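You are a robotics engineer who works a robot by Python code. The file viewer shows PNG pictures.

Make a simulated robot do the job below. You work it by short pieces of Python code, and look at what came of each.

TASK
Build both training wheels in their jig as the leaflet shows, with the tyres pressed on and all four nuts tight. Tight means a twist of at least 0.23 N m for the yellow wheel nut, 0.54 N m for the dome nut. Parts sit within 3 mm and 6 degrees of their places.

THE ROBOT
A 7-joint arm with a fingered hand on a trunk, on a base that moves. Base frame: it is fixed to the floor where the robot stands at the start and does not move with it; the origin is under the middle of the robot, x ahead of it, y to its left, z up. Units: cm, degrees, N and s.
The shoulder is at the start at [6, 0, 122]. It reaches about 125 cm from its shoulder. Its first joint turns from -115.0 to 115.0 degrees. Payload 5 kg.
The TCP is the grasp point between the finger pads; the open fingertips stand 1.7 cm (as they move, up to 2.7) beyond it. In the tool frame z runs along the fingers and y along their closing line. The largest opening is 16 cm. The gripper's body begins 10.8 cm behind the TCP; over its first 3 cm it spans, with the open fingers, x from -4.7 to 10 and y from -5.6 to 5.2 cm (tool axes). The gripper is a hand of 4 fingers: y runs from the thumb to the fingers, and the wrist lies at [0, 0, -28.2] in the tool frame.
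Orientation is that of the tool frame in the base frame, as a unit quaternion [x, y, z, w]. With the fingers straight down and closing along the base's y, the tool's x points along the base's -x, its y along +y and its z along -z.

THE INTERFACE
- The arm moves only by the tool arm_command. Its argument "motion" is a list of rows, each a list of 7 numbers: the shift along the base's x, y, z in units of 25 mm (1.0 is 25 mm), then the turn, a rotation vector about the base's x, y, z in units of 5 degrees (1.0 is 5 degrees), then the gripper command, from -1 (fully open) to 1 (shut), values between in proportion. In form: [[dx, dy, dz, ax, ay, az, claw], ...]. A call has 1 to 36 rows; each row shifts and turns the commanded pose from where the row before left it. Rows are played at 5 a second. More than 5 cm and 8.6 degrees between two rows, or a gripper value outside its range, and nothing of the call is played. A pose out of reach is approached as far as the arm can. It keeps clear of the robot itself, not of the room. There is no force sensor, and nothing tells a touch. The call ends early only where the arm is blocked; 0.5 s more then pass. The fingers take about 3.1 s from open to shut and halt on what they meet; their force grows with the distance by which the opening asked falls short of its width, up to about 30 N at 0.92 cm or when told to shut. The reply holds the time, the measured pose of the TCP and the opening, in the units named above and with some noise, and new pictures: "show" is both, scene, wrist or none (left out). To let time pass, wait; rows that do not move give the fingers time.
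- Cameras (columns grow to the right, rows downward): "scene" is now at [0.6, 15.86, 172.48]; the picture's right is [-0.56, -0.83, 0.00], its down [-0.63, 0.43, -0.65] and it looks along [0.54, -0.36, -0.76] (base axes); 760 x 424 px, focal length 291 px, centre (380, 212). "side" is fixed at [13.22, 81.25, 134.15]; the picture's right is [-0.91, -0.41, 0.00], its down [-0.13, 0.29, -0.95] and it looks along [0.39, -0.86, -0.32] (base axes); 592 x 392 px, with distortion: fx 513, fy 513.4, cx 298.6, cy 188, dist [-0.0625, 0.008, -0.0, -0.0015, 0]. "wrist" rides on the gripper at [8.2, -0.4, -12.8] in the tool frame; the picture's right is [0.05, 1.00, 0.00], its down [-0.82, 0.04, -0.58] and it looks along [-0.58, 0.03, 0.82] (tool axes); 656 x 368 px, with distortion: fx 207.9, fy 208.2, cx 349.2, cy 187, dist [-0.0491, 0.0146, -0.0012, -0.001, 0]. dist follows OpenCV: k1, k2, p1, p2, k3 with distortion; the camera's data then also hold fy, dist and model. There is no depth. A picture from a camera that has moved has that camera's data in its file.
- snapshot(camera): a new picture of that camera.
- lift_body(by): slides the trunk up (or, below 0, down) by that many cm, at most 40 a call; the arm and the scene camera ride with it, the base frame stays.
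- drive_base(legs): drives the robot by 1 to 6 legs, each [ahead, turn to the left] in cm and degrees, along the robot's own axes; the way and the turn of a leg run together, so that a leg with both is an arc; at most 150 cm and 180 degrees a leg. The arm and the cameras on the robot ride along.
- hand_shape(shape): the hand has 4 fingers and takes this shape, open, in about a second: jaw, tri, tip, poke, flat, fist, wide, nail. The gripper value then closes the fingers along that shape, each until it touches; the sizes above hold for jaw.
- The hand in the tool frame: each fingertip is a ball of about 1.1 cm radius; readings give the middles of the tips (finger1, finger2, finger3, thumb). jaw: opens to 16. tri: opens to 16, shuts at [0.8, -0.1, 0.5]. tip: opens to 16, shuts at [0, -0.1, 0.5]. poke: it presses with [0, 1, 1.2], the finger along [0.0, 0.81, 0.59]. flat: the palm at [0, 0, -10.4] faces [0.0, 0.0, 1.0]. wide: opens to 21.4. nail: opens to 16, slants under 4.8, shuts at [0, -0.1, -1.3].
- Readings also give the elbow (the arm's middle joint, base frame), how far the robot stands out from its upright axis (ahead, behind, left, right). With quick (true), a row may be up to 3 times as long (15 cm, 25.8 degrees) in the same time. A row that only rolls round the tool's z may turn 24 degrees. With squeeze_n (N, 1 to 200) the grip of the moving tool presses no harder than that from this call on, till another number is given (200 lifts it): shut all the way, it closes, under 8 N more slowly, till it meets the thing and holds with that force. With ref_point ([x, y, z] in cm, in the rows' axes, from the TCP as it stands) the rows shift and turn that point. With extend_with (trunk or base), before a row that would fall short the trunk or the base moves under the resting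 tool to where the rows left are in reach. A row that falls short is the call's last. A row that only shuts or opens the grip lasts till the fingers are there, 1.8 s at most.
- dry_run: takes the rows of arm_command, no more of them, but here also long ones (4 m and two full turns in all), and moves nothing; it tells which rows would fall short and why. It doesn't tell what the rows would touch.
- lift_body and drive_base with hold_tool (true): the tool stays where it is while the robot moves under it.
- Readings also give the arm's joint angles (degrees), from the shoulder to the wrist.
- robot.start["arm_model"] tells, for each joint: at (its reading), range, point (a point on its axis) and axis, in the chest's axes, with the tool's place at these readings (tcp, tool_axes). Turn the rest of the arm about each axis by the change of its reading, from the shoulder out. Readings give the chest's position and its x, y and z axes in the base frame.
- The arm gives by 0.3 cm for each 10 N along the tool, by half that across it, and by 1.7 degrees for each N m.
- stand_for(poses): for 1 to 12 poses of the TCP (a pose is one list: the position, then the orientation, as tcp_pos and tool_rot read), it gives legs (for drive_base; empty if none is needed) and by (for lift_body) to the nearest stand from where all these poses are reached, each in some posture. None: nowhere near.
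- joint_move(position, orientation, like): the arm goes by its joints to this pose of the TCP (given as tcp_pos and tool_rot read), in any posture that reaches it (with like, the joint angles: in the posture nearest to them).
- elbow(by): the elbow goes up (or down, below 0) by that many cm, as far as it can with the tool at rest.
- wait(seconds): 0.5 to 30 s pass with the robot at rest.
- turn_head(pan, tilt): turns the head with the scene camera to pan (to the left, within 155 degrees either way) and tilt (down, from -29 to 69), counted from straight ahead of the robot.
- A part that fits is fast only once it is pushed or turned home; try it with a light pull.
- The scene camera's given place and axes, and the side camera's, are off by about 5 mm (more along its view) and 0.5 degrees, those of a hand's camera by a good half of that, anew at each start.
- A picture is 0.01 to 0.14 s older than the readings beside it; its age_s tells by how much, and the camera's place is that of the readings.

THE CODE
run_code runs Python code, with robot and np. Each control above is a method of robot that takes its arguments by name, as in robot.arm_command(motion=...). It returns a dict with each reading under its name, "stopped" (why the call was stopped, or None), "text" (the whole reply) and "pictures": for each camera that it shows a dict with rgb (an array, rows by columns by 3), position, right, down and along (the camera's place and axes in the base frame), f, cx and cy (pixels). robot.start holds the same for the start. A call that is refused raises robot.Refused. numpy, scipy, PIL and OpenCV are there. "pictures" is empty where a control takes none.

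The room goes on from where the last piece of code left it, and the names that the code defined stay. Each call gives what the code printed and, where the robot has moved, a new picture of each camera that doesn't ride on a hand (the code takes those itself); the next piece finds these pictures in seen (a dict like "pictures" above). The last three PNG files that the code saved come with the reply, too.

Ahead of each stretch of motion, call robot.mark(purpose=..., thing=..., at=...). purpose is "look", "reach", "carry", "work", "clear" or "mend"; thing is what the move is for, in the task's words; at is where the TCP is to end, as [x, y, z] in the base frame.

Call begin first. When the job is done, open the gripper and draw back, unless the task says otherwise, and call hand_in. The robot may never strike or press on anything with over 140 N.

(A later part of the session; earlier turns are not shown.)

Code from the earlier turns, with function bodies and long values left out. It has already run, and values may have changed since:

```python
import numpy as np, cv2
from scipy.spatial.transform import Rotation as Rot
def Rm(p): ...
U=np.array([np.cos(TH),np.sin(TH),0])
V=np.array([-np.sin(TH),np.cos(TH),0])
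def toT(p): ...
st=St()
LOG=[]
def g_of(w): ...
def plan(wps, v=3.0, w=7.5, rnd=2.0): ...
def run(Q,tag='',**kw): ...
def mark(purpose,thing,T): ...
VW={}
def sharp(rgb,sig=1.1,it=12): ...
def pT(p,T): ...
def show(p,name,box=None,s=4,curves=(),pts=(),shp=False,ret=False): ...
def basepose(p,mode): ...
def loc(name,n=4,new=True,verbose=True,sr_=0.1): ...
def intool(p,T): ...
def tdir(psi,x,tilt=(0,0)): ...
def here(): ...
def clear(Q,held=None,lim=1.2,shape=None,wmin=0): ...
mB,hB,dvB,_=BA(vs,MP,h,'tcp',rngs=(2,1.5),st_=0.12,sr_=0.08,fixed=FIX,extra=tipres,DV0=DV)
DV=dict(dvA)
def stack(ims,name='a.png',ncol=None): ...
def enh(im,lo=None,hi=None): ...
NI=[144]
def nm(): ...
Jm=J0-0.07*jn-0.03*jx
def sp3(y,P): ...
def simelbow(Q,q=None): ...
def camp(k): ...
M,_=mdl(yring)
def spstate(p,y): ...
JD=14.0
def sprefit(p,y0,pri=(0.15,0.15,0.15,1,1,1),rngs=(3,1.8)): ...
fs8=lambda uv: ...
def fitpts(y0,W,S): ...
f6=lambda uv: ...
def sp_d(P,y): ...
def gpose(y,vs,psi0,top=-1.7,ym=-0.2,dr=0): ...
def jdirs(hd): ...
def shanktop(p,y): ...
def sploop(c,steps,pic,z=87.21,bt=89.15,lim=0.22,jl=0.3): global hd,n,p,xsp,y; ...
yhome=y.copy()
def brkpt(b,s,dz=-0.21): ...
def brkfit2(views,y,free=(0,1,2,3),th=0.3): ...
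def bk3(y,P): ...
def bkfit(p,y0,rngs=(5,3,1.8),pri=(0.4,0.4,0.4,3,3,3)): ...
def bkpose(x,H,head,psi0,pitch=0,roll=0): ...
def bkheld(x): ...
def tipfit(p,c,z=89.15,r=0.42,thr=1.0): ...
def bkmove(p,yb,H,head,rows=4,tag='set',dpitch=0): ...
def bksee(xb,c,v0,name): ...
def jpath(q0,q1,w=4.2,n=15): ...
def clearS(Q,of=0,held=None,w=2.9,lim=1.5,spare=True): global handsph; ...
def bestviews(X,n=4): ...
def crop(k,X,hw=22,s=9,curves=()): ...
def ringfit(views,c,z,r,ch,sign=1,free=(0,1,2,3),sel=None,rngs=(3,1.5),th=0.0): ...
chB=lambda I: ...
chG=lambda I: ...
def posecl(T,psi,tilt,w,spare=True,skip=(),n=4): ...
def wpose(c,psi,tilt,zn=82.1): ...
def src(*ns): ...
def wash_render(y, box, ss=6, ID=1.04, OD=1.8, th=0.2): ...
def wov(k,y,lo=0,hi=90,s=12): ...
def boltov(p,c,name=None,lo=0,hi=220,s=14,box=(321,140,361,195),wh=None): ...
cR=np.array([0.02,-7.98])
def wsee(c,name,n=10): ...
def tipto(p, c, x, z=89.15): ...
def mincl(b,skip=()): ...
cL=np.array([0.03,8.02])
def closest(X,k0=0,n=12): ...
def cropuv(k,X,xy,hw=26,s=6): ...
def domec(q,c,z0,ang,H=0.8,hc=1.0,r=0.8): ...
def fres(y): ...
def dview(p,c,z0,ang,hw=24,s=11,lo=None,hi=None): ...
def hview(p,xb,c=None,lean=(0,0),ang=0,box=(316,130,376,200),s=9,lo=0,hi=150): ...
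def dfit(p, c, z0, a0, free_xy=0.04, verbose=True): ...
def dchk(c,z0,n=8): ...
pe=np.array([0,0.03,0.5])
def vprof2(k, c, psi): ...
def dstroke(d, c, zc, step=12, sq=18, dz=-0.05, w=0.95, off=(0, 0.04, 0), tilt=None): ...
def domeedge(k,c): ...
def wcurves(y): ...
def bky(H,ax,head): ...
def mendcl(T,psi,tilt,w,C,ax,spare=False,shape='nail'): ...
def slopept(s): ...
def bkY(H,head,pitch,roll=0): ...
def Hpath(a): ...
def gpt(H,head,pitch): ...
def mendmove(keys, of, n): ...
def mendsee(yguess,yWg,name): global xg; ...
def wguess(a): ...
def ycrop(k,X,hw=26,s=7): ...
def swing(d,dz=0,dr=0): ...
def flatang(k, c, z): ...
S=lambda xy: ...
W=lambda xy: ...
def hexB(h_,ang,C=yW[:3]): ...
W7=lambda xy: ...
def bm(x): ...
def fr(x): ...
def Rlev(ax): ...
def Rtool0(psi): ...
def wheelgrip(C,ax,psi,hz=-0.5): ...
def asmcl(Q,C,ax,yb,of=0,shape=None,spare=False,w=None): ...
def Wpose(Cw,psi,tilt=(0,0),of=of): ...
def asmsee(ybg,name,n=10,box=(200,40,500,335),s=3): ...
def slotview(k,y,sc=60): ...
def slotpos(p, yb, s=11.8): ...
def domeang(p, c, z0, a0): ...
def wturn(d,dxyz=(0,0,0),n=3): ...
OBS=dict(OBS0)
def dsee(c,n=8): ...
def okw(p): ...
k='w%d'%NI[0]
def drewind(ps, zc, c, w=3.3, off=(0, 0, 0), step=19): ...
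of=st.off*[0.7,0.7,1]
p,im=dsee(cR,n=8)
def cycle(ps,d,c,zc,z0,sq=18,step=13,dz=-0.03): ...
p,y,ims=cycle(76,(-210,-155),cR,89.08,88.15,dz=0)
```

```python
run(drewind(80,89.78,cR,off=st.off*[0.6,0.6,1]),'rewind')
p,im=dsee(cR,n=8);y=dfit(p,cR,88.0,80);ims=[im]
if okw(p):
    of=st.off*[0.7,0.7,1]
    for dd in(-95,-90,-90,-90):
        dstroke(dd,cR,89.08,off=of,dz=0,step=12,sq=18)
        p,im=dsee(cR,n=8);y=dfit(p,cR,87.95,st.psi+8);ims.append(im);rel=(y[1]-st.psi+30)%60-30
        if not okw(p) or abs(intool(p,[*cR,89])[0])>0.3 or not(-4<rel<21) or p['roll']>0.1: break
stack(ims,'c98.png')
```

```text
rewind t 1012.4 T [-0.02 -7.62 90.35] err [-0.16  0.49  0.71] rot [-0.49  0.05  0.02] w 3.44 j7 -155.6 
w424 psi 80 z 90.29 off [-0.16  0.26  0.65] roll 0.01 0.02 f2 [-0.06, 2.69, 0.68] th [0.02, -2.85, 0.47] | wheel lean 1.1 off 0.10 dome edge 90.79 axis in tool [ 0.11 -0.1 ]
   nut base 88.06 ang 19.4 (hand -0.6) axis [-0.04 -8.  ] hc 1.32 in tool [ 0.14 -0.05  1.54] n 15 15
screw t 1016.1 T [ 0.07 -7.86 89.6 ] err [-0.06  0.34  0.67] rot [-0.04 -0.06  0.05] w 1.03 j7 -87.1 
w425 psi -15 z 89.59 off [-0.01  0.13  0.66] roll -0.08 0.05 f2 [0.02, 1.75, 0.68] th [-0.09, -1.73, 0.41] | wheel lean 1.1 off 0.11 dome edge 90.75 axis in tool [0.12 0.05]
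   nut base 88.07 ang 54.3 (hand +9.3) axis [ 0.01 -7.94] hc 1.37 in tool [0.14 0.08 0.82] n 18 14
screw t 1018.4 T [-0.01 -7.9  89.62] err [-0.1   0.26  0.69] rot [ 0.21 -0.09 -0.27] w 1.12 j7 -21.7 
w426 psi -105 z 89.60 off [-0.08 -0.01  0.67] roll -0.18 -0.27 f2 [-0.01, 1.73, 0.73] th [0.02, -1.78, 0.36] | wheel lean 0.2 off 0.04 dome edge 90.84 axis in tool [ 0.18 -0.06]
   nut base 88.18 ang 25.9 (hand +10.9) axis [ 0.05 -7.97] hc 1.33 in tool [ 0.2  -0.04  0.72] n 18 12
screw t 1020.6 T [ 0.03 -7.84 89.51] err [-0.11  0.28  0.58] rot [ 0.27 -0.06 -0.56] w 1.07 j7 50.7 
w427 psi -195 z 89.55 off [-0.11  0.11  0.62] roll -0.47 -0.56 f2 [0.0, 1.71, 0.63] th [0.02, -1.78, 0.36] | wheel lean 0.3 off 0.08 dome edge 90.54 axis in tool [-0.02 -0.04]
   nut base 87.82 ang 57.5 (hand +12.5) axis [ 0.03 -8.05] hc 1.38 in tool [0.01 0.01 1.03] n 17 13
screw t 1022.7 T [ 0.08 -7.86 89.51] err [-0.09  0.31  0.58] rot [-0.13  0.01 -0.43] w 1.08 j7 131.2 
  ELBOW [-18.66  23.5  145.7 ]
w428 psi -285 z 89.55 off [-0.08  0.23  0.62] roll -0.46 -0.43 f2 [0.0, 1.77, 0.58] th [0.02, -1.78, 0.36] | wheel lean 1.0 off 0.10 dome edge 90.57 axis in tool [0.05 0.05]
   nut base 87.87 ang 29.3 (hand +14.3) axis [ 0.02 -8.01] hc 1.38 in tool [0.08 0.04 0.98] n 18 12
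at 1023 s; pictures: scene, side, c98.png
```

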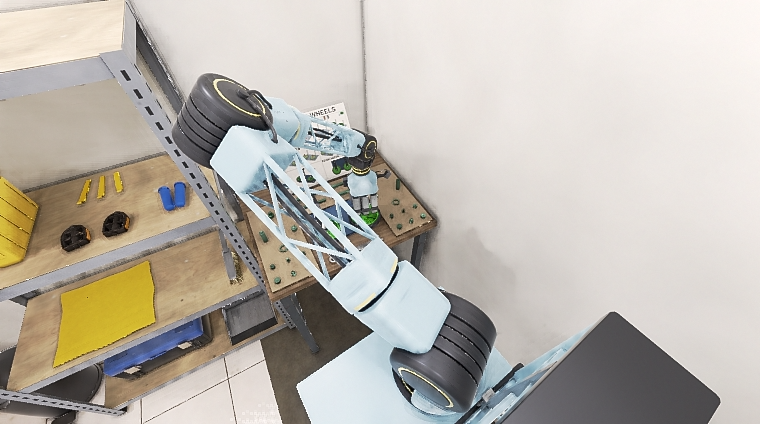

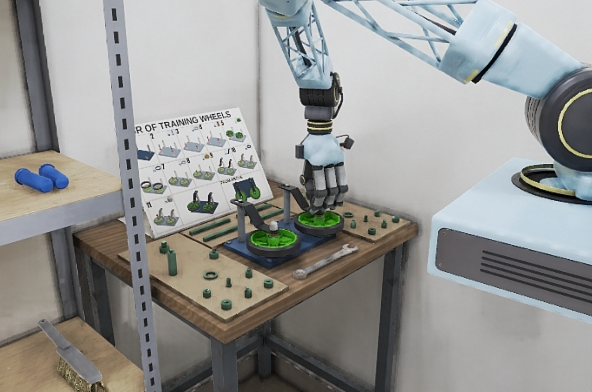

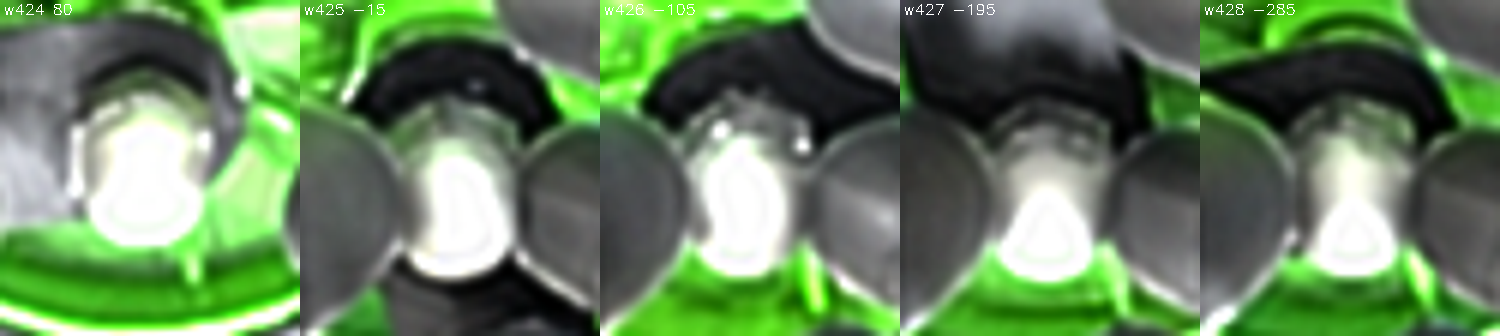

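```python
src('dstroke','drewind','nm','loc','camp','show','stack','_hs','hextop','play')
print(pe, JD, Jm, yhome, st.psi, st.tilt, here(), st.off, st.last['joint angles'])
p=loc(nm(),n=6,verbose=False)
s1=robot.snapshot(camera='scene')['pictures']['scene'];s2=robot.snapshot(camera='side')['pictures']['side']
from PIL import Image
Image.fromarray(cv2.resize(s1['rgb'],None,fx=2,fy=2,interpolation=cv2.INTER_CUBIC)).save('d1.png')
Image.fromarray(cv2.resize(s2['rgb'],None,fx=2.5,fy=2.5,interpolation=cv2.INTER_CUBIC)).save('d2.png')
Image.fromarray(cv2.resize(p['rgb'].astype(np.uint8),None,fx=2,fy=2,interpolation=cv2.INTER_CUBIC)).save('d3.png')
```

```text
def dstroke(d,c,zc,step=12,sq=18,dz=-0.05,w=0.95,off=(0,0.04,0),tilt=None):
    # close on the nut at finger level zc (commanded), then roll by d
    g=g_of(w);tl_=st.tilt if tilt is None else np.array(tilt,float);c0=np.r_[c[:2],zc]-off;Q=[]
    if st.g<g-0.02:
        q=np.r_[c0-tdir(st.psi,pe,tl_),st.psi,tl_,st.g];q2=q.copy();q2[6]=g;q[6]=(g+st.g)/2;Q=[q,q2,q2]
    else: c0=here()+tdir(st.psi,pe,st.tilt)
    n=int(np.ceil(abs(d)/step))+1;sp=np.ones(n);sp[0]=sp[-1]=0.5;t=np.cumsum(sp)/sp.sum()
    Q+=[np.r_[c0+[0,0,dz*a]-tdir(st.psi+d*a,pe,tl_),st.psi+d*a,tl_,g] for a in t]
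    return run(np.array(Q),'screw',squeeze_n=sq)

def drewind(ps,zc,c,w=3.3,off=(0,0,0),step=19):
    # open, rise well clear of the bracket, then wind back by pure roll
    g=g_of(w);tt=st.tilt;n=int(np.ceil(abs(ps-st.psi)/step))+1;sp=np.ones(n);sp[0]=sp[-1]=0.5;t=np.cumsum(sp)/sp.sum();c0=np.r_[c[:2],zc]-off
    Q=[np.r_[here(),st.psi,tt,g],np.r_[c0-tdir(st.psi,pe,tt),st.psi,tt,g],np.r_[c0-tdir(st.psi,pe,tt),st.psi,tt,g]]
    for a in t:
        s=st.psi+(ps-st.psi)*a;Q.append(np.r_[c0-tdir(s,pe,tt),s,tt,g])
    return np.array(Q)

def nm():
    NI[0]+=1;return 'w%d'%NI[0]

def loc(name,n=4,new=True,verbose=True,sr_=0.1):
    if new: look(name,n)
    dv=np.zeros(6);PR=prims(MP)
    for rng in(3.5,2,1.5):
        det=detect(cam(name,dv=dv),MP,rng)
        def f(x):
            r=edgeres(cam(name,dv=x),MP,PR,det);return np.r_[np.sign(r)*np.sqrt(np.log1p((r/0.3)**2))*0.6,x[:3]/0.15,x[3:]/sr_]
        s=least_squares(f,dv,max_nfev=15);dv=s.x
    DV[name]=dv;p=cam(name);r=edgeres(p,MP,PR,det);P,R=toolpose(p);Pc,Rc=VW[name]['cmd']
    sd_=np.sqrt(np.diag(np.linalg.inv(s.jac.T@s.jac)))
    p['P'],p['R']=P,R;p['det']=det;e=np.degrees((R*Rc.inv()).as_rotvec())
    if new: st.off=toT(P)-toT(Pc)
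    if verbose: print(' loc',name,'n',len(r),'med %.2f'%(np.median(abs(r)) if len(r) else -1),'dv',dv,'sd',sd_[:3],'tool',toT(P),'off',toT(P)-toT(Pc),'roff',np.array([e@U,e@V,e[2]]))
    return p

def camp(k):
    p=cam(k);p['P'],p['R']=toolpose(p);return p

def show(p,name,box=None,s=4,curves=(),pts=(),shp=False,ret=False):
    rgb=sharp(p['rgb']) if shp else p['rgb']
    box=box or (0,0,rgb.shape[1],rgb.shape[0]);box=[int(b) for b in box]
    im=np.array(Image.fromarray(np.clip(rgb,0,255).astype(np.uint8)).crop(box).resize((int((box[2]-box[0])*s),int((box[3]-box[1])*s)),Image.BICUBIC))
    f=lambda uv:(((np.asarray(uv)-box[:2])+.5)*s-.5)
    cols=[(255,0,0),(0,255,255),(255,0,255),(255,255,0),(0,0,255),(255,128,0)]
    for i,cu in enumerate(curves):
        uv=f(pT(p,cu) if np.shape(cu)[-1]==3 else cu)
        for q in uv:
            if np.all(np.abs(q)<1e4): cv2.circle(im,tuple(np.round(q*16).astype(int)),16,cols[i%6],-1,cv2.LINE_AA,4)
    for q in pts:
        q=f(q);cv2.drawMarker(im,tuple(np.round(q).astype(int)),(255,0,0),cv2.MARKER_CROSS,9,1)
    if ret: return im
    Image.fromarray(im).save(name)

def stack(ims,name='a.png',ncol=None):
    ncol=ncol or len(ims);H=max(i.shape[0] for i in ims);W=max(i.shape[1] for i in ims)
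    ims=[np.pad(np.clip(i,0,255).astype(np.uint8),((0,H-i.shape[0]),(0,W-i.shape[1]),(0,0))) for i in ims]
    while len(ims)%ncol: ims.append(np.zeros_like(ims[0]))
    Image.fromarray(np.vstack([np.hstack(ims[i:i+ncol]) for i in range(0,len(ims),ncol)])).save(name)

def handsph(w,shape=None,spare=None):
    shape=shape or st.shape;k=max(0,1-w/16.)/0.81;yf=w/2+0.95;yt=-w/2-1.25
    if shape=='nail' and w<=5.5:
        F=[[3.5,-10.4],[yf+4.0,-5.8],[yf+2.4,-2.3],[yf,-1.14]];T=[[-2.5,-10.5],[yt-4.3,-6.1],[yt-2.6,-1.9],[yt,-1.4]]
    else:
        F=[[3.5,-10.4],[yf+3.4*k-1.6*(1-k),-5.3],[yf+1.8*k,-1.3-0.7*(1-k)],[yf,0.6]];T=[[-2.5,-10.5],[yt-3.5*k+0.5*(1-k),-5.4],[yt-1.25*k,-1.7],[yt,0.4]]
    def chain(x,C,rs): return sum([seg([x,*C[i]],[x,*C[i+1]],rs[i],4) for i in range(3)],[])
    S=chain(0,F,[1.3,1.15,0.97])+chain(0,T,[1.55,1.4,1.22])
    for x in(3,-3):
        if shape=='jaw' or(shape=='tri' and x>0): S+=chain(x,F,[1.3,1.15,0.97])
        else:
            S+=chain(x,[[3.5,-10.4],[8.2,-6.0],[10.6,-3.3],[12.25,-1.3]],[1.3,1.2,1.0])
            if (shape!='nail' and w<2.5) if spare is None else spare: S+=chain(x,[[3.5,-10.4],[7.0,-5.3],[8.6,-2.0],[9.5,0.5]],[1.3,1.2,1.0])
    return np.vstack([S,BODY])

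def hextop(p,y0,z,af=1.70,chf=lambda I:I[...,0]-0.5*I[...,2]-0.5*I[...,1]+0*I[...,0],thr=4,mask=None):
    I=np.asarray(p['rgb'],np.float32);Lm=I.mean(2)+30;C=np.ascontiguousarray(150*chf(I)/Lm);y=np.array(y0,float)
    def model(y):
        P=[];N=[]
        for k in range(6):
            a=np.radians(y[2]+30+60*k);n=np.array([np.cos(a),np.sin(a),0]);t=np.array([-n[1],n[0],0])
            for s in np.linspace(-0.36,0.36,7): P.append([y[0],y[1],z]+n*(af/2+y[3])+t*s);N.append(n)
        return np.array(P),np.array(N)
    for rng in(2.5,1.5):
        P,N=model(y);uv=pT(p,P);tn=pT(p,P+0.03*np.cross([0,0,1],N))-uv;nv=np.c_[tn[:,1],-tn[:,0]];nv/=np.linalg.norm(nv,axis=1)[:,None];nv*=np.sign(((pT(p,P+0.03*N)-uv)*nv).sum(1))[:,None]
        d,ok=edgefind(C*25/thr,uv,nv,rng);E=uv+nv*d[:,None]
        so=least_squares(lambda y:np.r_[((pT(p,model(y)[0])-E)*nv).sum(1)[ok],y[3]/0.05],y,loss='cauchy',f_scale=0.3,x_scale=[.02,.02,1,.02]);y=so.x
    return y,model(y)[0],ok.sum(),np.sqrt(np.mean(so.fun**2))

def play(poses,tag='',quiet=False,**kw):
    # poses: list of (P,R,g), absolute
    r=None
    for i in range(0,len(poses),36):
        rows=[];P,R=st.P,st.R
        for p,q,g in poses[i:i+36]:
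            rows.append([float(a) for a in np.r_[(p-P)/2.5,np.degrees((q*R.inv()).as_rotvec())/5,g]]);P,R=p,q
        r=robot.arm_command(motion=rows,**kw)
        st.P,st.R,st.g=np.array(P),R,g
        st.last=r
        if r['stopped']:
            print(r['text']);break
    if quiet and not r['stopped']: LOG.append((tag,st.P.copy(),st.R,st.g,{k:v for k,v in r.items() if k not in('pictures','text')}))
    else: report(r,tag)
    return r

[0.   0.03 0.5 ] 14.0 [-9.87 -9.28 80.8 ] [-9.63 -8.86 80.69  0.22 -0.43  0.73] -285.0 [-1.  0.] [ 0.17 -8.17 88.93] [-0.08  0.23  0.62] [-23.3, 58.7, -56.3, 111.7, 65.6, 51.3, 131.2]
at 1023 s; pictures: d1.png, d2.png, d3.png
```

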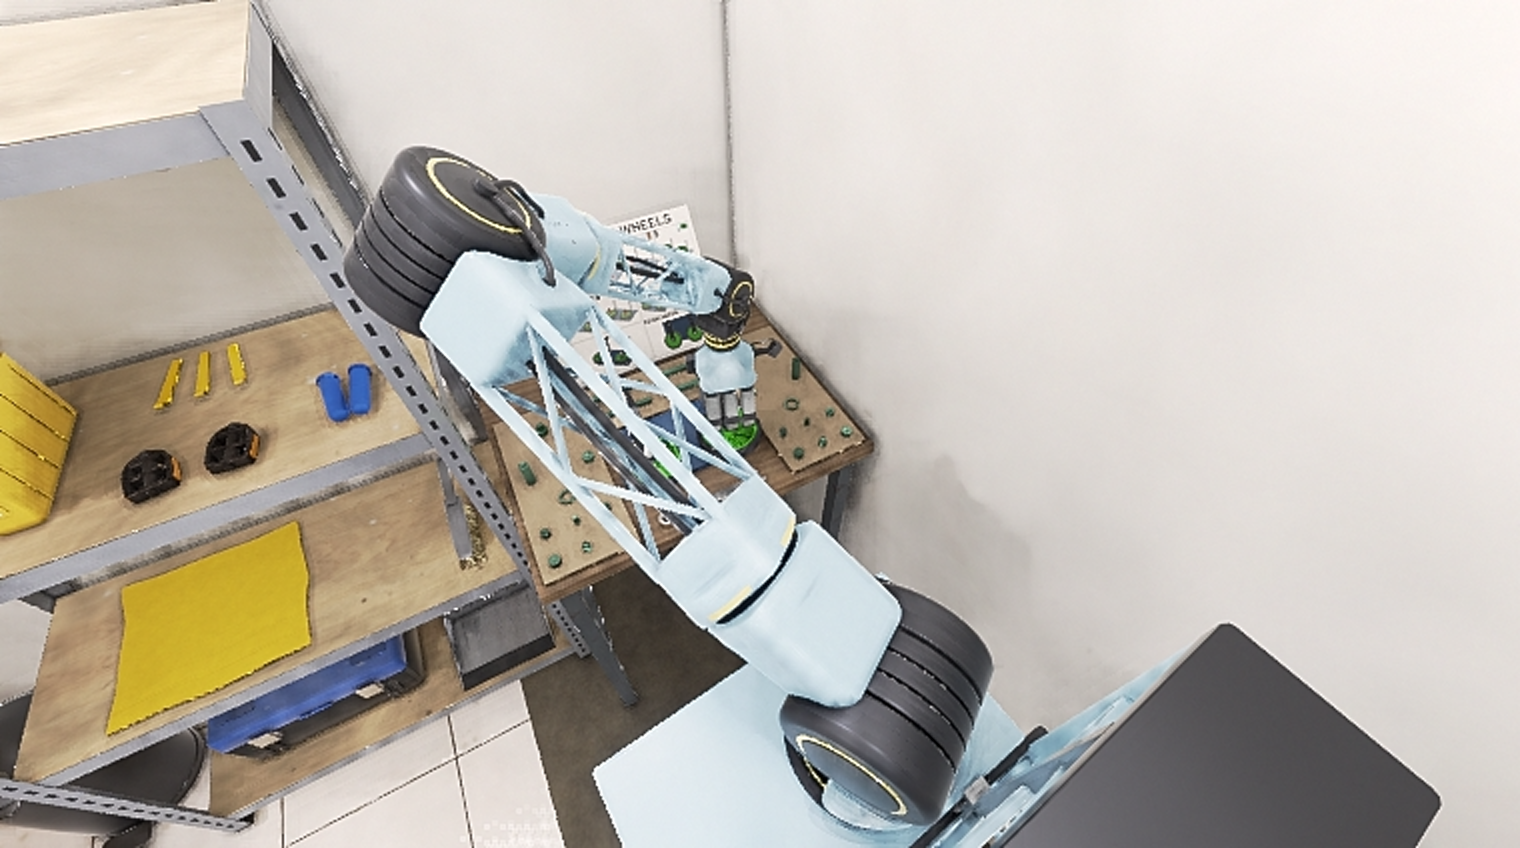

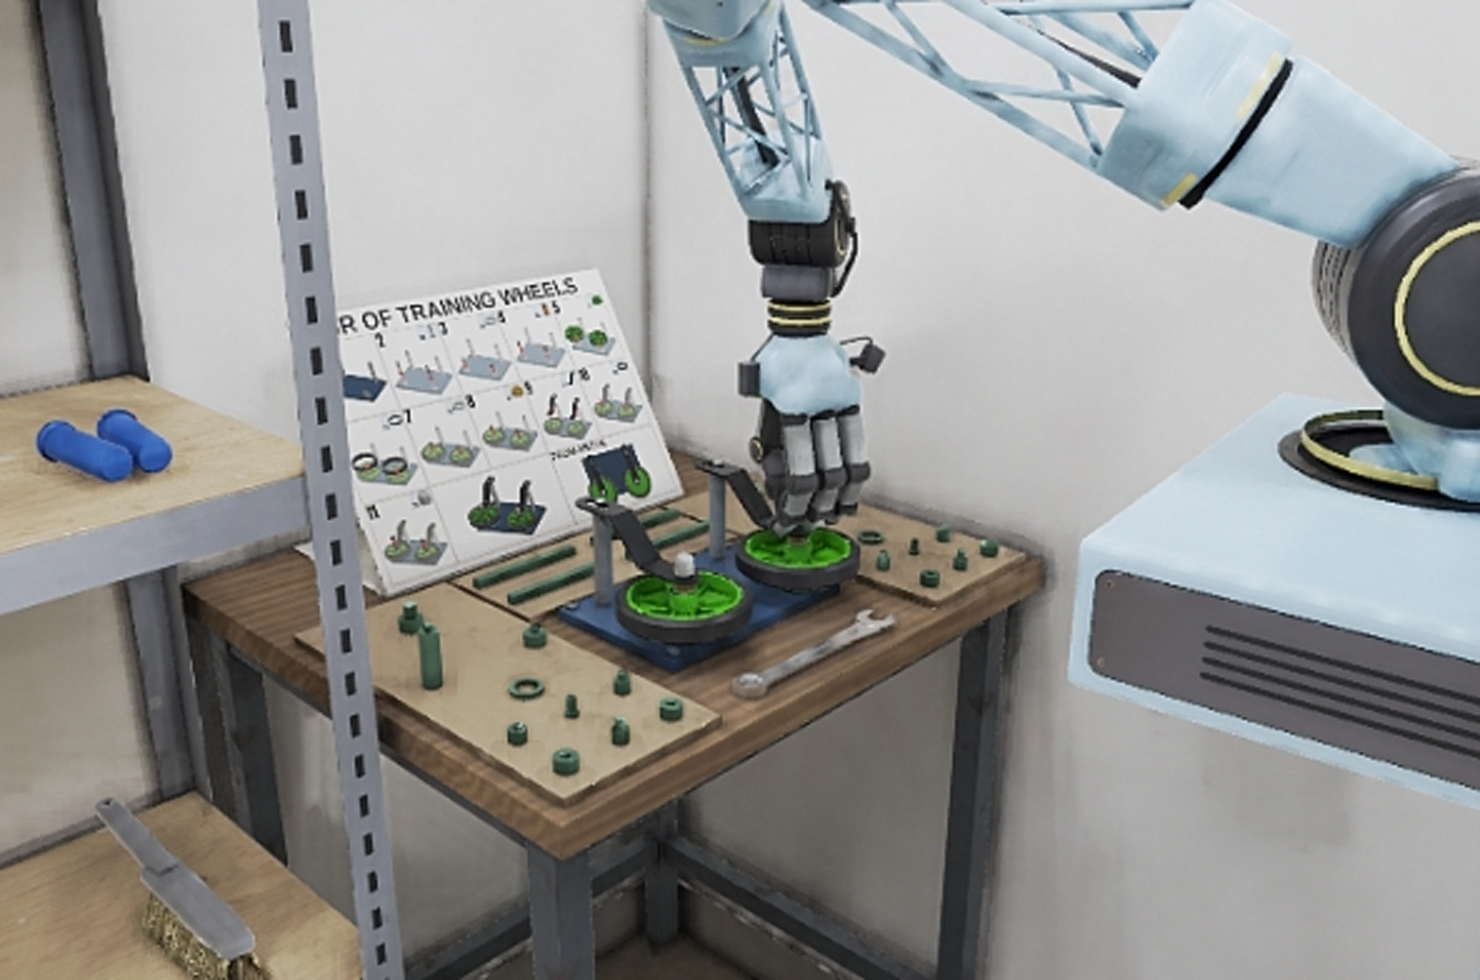

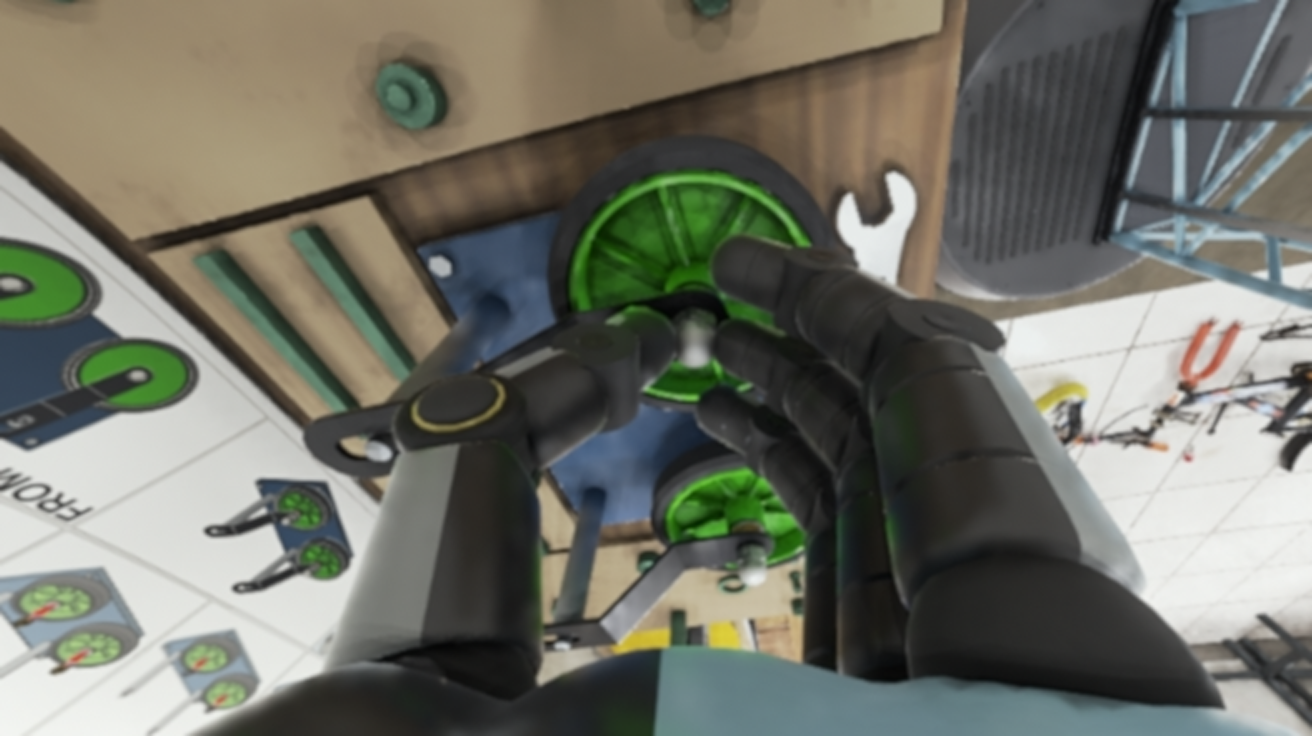

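```python
print(cR,cL)
mark('work','right dome nut',[cR[0],cR[1],89.55])
p,y,ims=cycle(-165,[-40],cR,89.05,87.87)
ks=['w%d'%i for i in (NI[0]-1,NI[0])]
stack(ims+[flatang(k,cR,88.6) for k in ks],'d4.png',4)
```

```text
[ 0.02 -7.98] [0.03 8.02]
rewind t 1026.3 T [ 0.01 -7.81 90.1 ] err [-0.05  0.27  0.46] rot [-0.35 -0.14 -0.04] w 3.18 j7 26.0 
w430 psi -165 z 90.17 off [-0.14  0.11  0.53] roll -0.03 -0.04 f2 [-0.04, 2.68, 0.73] th [0.0, -2.87, 0.3] | wheel lean 0.4 off 0.06 dome edge 90.70 axis in tool [0.1  0.01]
   nut base 88.15 ang 49.6 (hand -25.4) axis [ 0.02 -7.99] hc 1.13 in tool [0.09 0.02 1.32] n 13 15
screw t 1028.8 T [ 0.08 -7.84 89.72] err [-0.06  0.18  0.71] rot [-0.23 -0.25 -0.53] w 1.08 j7 59.6 
w431 psi -205 z 89.72 off [-0.01  0.04  0.71] roll -0.54 -0.53 f2 [0.01, 1.62, 0.66] th [0.02, -1.64, 0.3] | wheel lean 3.8 off 0.11 dome edge 91.13 axis in tool [-0.1   0.03]
   nut base 88.54 ang 19.8 (hand -15.2) axis [ 0.03 -7.99] hc 1.26 in tool [-0.09  0.04  0.48] n 13 14
at 1029 s; pictures: scene, side, d4.png
```

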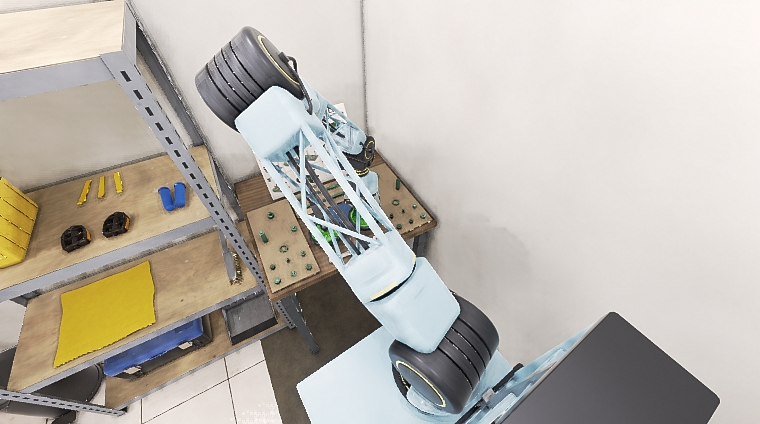

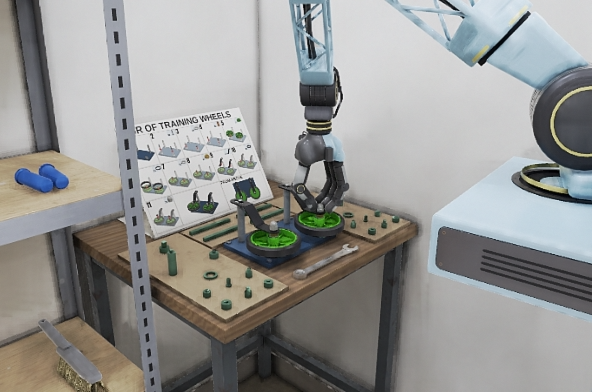

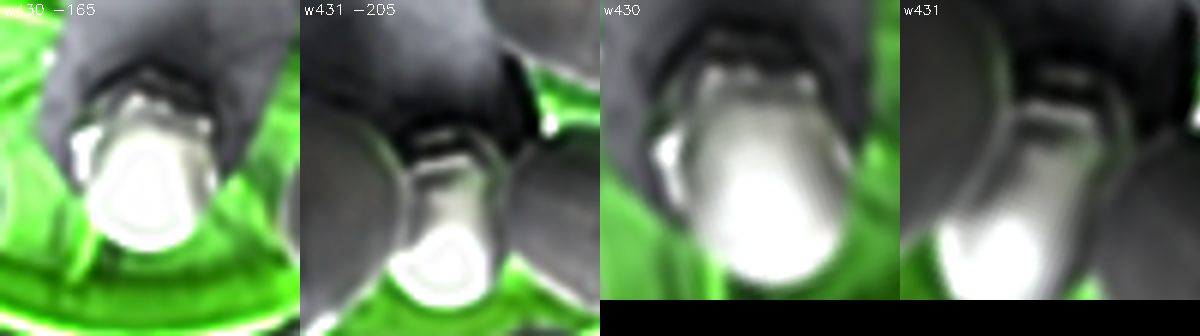

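```python
mark('clear','right dome nut',[0,-8,92])
h=here()
Q=np.array([np.r_[h,st.psi,st.tilt,g_of(2.2)],np.r_[h,st.psi,st.tilt,g_of(3.6)],np.r_[h+[0,0,0.7],st.psi,st.tilt,g_of(4)],np.r_[h+[0,0,1.8],st.psi,st.tilt,g_of(4.2)],np.r_[h+[0,0,2.4],st.psi,st.tilt,g_of(4.4)]])
run(Q,'open')
p,im=dsee(cR,n=8);y=dfit(p,cR,87.85,17)
k='w%d'%NI[0]
stack([im,flatang(k,cR,88.6),show(p,'',(230,60,470,300),s=2.5,ret=True,shp=True)],'d5.png',3)
```

```text
open t 1031.4 T [-0.02 -7.82 92.2 ] err [-0.16  0.2   0.79] rot [-0.23 -0.24 -0.17] w 4.34 j7 60.8 
Traceback (most recent call last):
  File "code495", line 5, in <module>
    p,im=dsee(cR,n=8);y=dfit(p,cR,87.85,17)
         ~~~~^^^^^^^^
  File "code476", line 2, in dsee
    p=loc(nm(),n=n,verbose=False);k='w%d'%NI[0];t=st.last['fingertips'];e=np.degrees((p['R']*st.R.inv()).as_rotvec())[2];er=np.degrees((Rot.from_quat(st.last['tool_rot'])*st.R.inv()).as_rotvec())[2];p['roll']=(e+er)/2;p['psi']=st.psi
  File "code18", line 10, in loc
    det=detect(cam(name,dv=dv),MP,rng)
               ~~~^^^^^^^^^^^^
  File "code23", line 4, in cam
    C,R=basepose(VW[v],mode);C=C+R.apply(hh[:3]);R=R*Rot.from_rotvec(hh[3:6],degrees=True)
                                                     ~~~~~~~~~~~~~~~^^^^^^^^^^^^^^^^^^^^^^
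ValueError: Expected `rot_vec` to have shape (3,) or (N, 3), got (0,)
at 1031 s; pictures: scene, side
```

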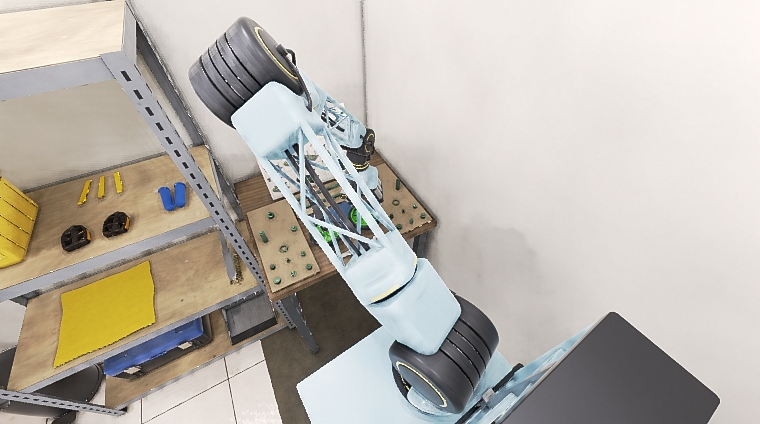

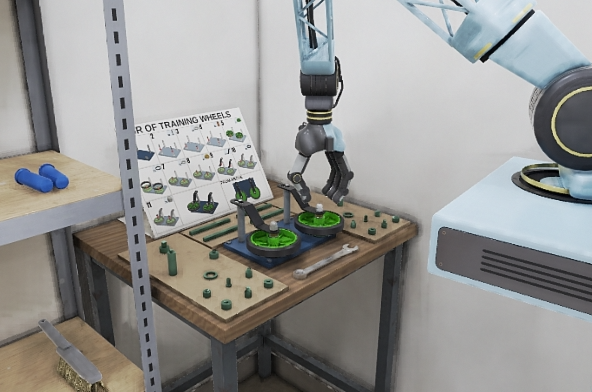

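```python
dv=DV['w431'];C,R=basepose(VW['w431'],'cam')
Cp=p['position']-(dv[0]*U+dv[1]*V+[0,0,dv[2]]);Rp=Rot.from_rotvec(dv[3]*U+dv[4]*V+[0,0,dv[5]],degrees=True).inv()*Rot.from_matrix(Rm(p).T)
h=np.r_[R.inv().apply(Cp-C),np.degrees((R.inv()*Rp).as_rotvec())];HCAL=h.copy();print(h.round(4),hB.round(4))
p,im=dsee(cR,n=8);y=dfit(p,cR,87.85,17)
k='w%d'%NI[0]
stack([im,flatang(k,cR,88.6),show(p,'',(230,60,470,300),s=2.5,ret=True,shp=True)],'d5.png',3)
```

```text
[ 0.15  0.13  0.29  0.06  0.55 -0.3 ] [ 0.18  0.15  0.42  0.09  0.58 -0.21]
w433 psi -205 z 92.14 off [-0.08  0.06  0.73] roll -0.18 -0.17 f2 [0.0, 3.15, 0.59] th [-0.01, -3.41, 0.37] | wheel lean 0.3 off 0.05 dome edge 90.78 axis in tool [-0.04 -0.03]
   nut base 88.34 ang 14.1 (hand -20.9) axis [-0.02 -7.98] hc 0.79 in tool [-0.08 -0.02  3.1 ] n 25 15
at 1031 s; pictures: d5.png
```

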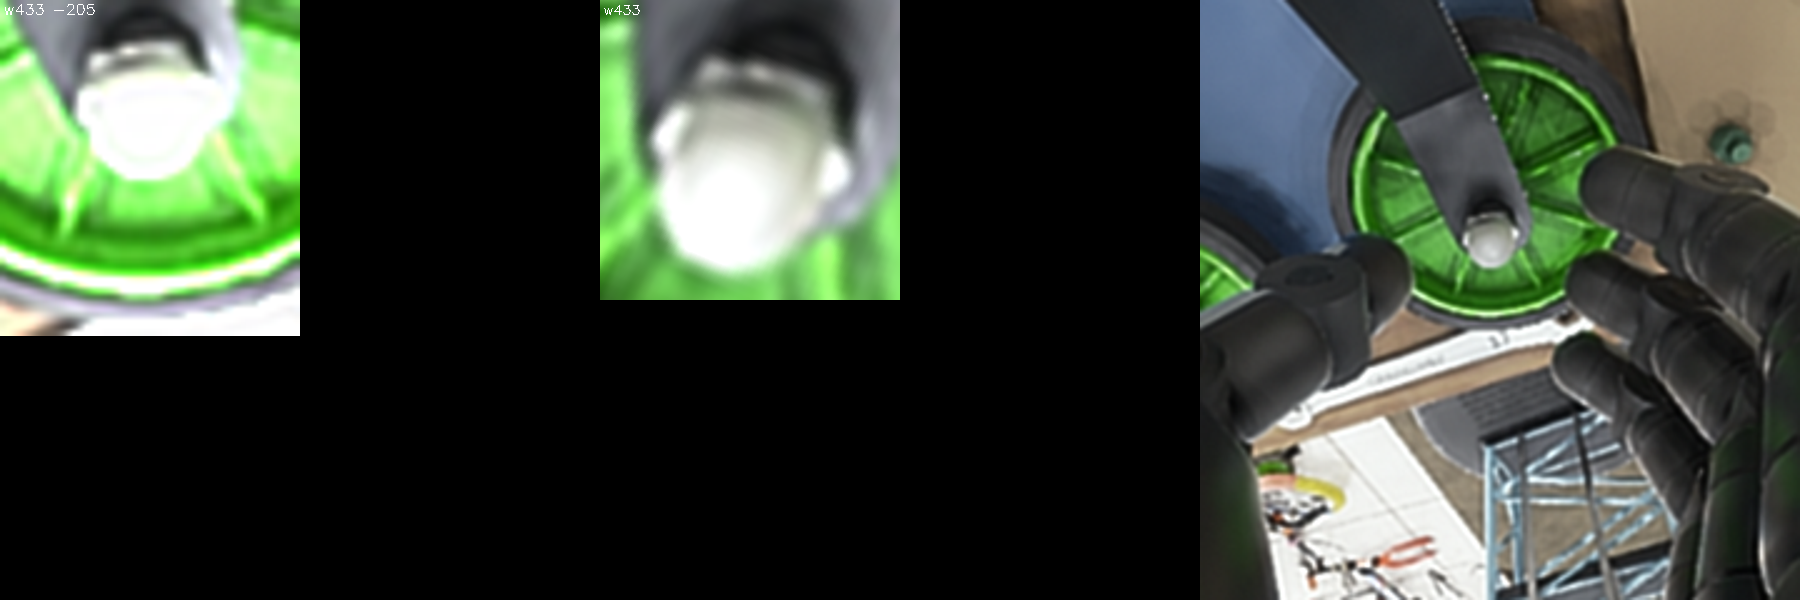

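```python
print(M.shape);print(M[::3].round(2))
for i,l in enumerate(LOG):
    if 'span' in l[0] or 'deep' in l[0] or 'regrip' in l[0]:
        r=l[4];t=np.array(r['fingertips']);print(i,l[0],'t',r.get('time'),'T',toT(l[1]).round(2),'g %.2f'%l[3],'f2',t[1],'th',t[3],'w',r.get('opening'))
```

```text
(174, 3)
[[-11.2   -6.    80.81]
 [ -9.1   -5.5   80.82]
 [-11.1   -4.5   80.83]
 [ -9.14  -4.    80.84]
 [-11.02  -3.    80.85]
 [ -9.15  -2.5   80.85]
 [-10.98  -1.5   80.87]
 [ -9.13  -1.    80.87]
 [-10.94   0.    80.89]
 [ -9.14   0.5   80.89]
 [-10.92   1.5   80.91]
 [ -9.14   2.    80.91]
 [-10.84   3.    80.93]
 [ -9.16   3.5   80.93]
 [-10.83   4.5   80.95]
 [ -9.09   5.    80.95]
 [-10.82   6.    80.96]
 [ -9.09   6.5   80.97]
 [ -8.44 -10.22  80.8 ]
 [ -8.03  -9.54  80.8 ]
 [ -7.99  -8.73  80.8 ]
 [ -8.26  -7.98  80.8 ]
 [-11.74  -8.26  80.8 ]
 [-11.91  -9.07  80.8 ]
 [-11.7   -9.88  80.8 ]
 [-11.2  -10.55  80.8 ]
 [ -9.13  -8.8   80.8 ]
 [-10.67  -9.53  80.8 ]
 [ -9.01  -9.24  80.8 ]
 [-10.55  -9.96  80.8 ]
 [ -8.89  -9.67  80.8 ]
 [-10.44 -10.4   80.8 ]
 [ -8.77 -10.1   80.8 ]
 [-10.27  -8.46  80.8 ]
 [ -9.56  -8.43  80.8 ]
 [ -9.02   8.26  81.28]
 [ -8.53   9.13  81.28]
 [ -8.76  10.1   81.28]
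 [ -9.58  10.68  81.28]
 [-10.57  10.55  81.28]
 [-11.22   9.8   81.28]
 [-11.21   8.8   81.28]
 [ -8.98   9.32  81.28]
 [ -9.05   9.68  81.28]
 [ -9.25   9.98  81.28]
 [ -9.56  10.19  81.28]
 [ -9.91  10.26  81.28]
 [-10.27  10.19  81.28]
 [-10.57   9.98  81.28]
 [-10.78   9.68  81.28]
 [-10.85   9.32  81.28]
 [-10.78   8.97  81.28]
 [-10.57   8.66  81.28]
 [-10.27   8.46  81.28]
 [ -9.91   8.39  81.28]
 [ -9.56   8.46  81.28]
 [ -9.25   8.66  81.28]
 [ -9.05   8.97  81.28]]
232 to spanner t None T [-10.   -0.6  84. ] g 0.60 f2 [0.   2.79 0.53] th [-0.11 -2.87  0.36] w None
275 regrip t None T [ 0.09 -7.87 87.52] g 0.71 f2 [0.05 2.15 0.59] th [ 0.   -2.36  0.41] w None
340 to spanner t None T [-19.5 -16.3   8. ] g 0.62 f2 [ 0.05  2.51 -1.17] th [ 0.06 -2.73 -1.41] w None
354 spanner t None T [-7.55 12.29 86.35] g 1.00 f2 [-0.01  1.43 -1.21] th [-0.09 -1.89 -1.37] w None
355 spanner t None T [-7.3  12.72 86.35] g 1.00 f2 [-0.01  1.43 -1.21] th [-0.09 -1.89 -1.37] w None
356 spanner t None T [-7.14 12.95 86.35] g 1.00 f2 [-0.01  1.43 -1.21] th [-0.09 -1.89 -1.37] w None
357 spanner t None T [-6.98 13.19 86.35] g 1.00 f2 [-0.01  1.43 -1.21] th [-0.09 -1.89 -1.37] w None
358 spanner t None T [-6.72 13.53 86.35] g 1.00 f2 [-0.01  1.43 -1.21] th [-0.09 -1.89 -1.37] w None
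359 spanner t None T [-6.47 13.87 86.35] g 1.00 f2 [-0.01  1.43 -1.21] th [-0.09 -1.89 -1.37] w None
360 spanner t None T [-6.19 14.18 86.35] g 1.00 f2 [-0.01  1.43 -1.21] th [-0.09 -1.89 -1.37] w None
361 spanner t None T [-5.9  14.49 86.35] g 1.00 f2 [-0.05  1.37 -1.11] th [-0.09 -1.89 -1.37] w None
362 spanner t None T [-6.27 14.13 86.35] g 1.00 f2 [-0.05  1.37 -1.11] th [-0.09 -1.89 -1.37] w None
364 to spanner t None T [-7.7  13.52 84.5 ] g 0.59 f2 [ 0.01  2.71 -1.09] th [-0.04 -2.91 -1.31] w None
374 spanner t None T [-7.88 -4.84 85.68] g 1.00 f2 [ 0.02  1.64 -1.18] th [ 0.   -1.99 -1.41] w None
375 spanner t None T [-7.59 -4.31 85.68] g 1.00 f2 [ 0.02  1.64 -1.18] th [ 0.   -1.99 -1.41] w None
376 spanner t None T [-7.35 -3.94 85.68] g 1.00 f2 [ 0.02  1.64 -1.18] th [ 0.   -1.99 -1.41] w None
377 spanner t None T [-7.11 -3.57 85.68] g 1.00 f2 [ 0.02  1.64 -1.18] th [ 0.   -1.99 -1.41] w None
378 spanner t None T [-6.86 -3.2  85.68] g 1.00 f2 [ 0.02  1.64 -1.18] th [ 0.   -1.99 -1.41] w None
379 spanner t None T [-6.62 -2.86 85.68] g 1.00 f2 [ 0.02  1.64 -1.18] th [ 0.   -1.99 -1.41] w None
380 spanner t None T [-6.35 -2.55 85.68] g 1.00 f2 [ 0.02  1.64 -1.18] th [ 0.   -1.99 -1.41] w None
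381 spanner t None T [-6.82 -3.08 85.68] g 1.00 f2 [ 0.03  1.61 -1.23] th [ 0.01 -2.07 -1.47] w None
465 deeper t None T [-2.66  9.96 83.93] g -0.70 f2 [0.06 7.9  0.7 ] th [ 0.   -8.12  0.43] w None
488 regrip t None T [-0.   -8.04 89.3 ] g 0.62 f2 [0.06 2.45 0.67] th [ 0.03 -2.76  0.43] w None
at 1031 s; pictures: none, as the robot has not moved
```

```python
import linecache
ks=sorted([k for k in linecache.cache if k.startswith('code')],key=lambda k:int(k[4:]))
print(len(ks),ks[:3],ks[-3:])
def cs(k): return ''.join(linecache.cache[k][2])
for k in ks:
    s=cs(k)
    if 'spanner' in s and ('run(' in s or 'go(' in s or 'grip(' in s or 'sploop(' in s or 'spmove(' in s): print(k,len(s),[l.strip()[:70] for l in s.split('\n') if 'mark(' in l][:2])
```

```text
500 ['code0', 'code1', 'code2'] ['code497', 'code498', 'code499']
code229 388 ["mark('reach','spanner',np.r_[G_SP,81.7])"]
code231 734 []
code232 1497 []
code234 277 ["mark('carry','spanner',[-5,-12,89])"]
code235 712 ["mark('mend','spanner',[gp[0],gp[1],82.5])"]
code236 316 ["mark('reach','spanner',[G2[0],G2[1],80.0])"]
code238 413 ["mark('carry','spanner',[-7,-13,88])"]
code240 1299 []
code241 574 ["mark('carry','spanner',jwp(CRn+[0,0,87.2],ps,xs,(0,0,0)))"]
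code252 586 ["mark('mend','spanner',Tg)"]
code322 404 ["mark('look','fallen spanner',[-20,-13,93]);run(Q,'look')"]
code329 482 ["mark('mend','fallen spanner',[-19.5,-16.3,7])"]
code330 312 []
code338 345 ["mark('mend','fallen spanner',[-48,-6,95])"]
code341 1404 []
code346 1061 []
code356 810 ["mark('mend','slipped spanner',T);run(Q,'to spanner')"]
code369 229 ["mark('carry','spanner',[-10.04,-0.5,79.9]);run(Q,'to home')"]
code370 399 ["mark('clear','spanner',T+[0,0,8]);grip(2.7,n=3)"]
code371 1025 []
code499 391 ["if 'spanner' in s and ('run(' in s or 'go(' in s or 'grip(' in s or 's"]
at 1031 s; pictures: none, as the robot has not moved
```

```python
del OBS['domeR'];OBS['domeR']=('cyl',[0.02,-7.98,0.98,89.75])
PH=-271.0;of=np.array([-0.15,0.2,0.6])
gp=sp3(yhome,[[-10.04,-0.5,80.88]])[0];print(gp)
Th=np.r_[gp[:2],0]-tdir(PH,(0,-0.15,0))-of*[1,1,0]
Q=plan([(here()+[-2,1.2,1.6],-220,7,None),(Th+[0,0,92.6],PH,13,(0,0))],v=2.6,w=7.5,rnd=1.5)
Qc=Q.copy();Qc[:,:3]+=of;b=clear(Qc,lim=2.0);print(simelbow(Q))
print(posecl(Th+of+[0,0,92.6],PH,(0,0),16))
if mincl(b)>0.6:
    mark('reach','spanner',np.r_[gp[:2],80]);run(Q,'to spanner')
    r=robot.hand_shape(shape='nail');st.shape='nail';st.g=-1;st.last=r
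    p=loc(nm(),n=8);y=yhome.copy()
    for i in range(3): y=sprefit(p,y,pri=(0.3,0.3,0.1,0.5,0.5,2))
    spstate(p,y);print(y-yhome);show(p,'d6.png',None,s=2,shp=True,curves=[sp3(y,M)])
```

```text
[-9.92 -0.09 80.8 ]
  clear: {'domeR': (1.47, '0%', [0.0, 3.0, 1.0])}
(array([17.8, 18.4, 19.4, 20.4, 21.4, 22.4, 23.4, 24.4, 25.3, 26.3, 27. , 27.4]), array([-34.,  47., -56., 129.,  66.,  42., 116.]))
[('whlR', 5.89), ('whlL', 6.01), ('domeR', 6.23), ('domeL', 6.72)]
to spanner t 1034.3 T [-10.02  -0.08  93.25] err [-0.09  0.2   0.65] rot [-0.16 -0.02 -0.43] w 9.93 j7 116.9 
  ELBOW [-27.33  27.62 154.02]
 loc w434 n 110 med 0.11 dv [-0.08 -0.02  0.01 -0.04  0.07  0.02] sd [0.04 0.06 0.04] tool [-10.    -0.13  93.29] off [-0.08  0.16  0.69] roff [-0.1   0.04 -0.24]
   J [-9.58 -8.86 80.82] heading -89.6 pitch 0.1 roll 0.3 | shank top at pinch [-0.12 12.41] J in tool [ 8.7  -0.61 12.49]
[ 0.05  0.    0.13 -0.35  0.1   0.09]
at 1035 s; pictures: scene, side, d6.png
```

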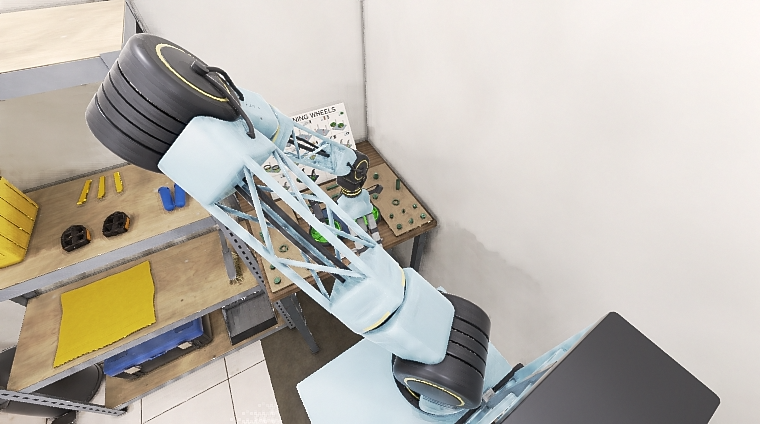

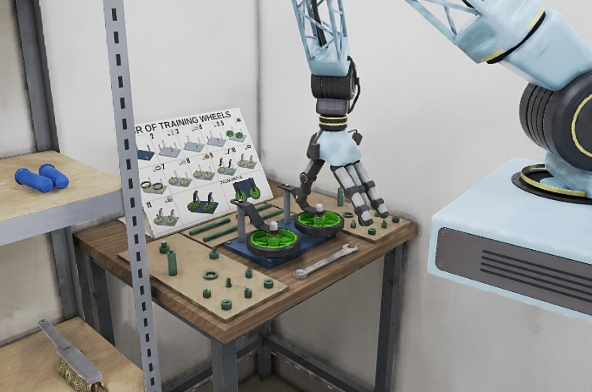

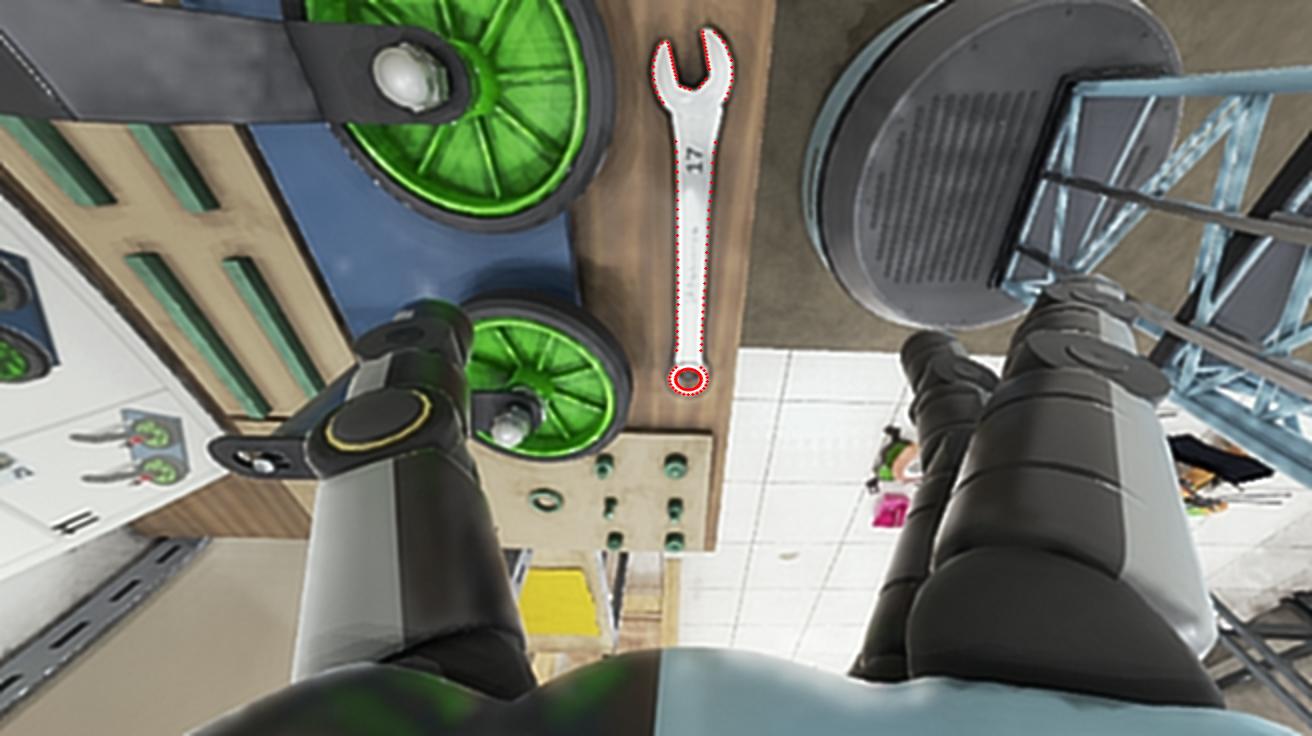

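```python
ysp=y.copy()
def topv(q,c,z,half=1.5,res=0.008,lo=0,hi=255,ang=None):
    g=np.arange(-half,half,res);P=np.array([[[c[0]-a,c[1]-b,z] for b in g] for a in g]);w=pT(q,P.reshape(-1,3)).reshape(len(g),len(g),2).astype(np.float32)
    im=cv2.remap(enh(sharp(q['rgb']),lo,hi),w[...,0],w[...,1],cv2.INTER_CUBIC).copy()
    if ang is not None:
        for k in range(6):
            a=np.radians(ang+60*k);cv2.circle(im,(int((half-0.98*np.sin(a))/res),int((half-0.98*np.cos(a))/res)),2,(255,0,0),-1)
    return im
stack([topv(p,cR,87.85,ang=14),topv(p,cR,88.55,ang=14),topv(p,cL,87.85,ang=19,hi=200),topv(p,cL,88.55,ang=19,hi=200)],'d7.png',4)
```

```text
at 1035 s; pictures: d7.png
```

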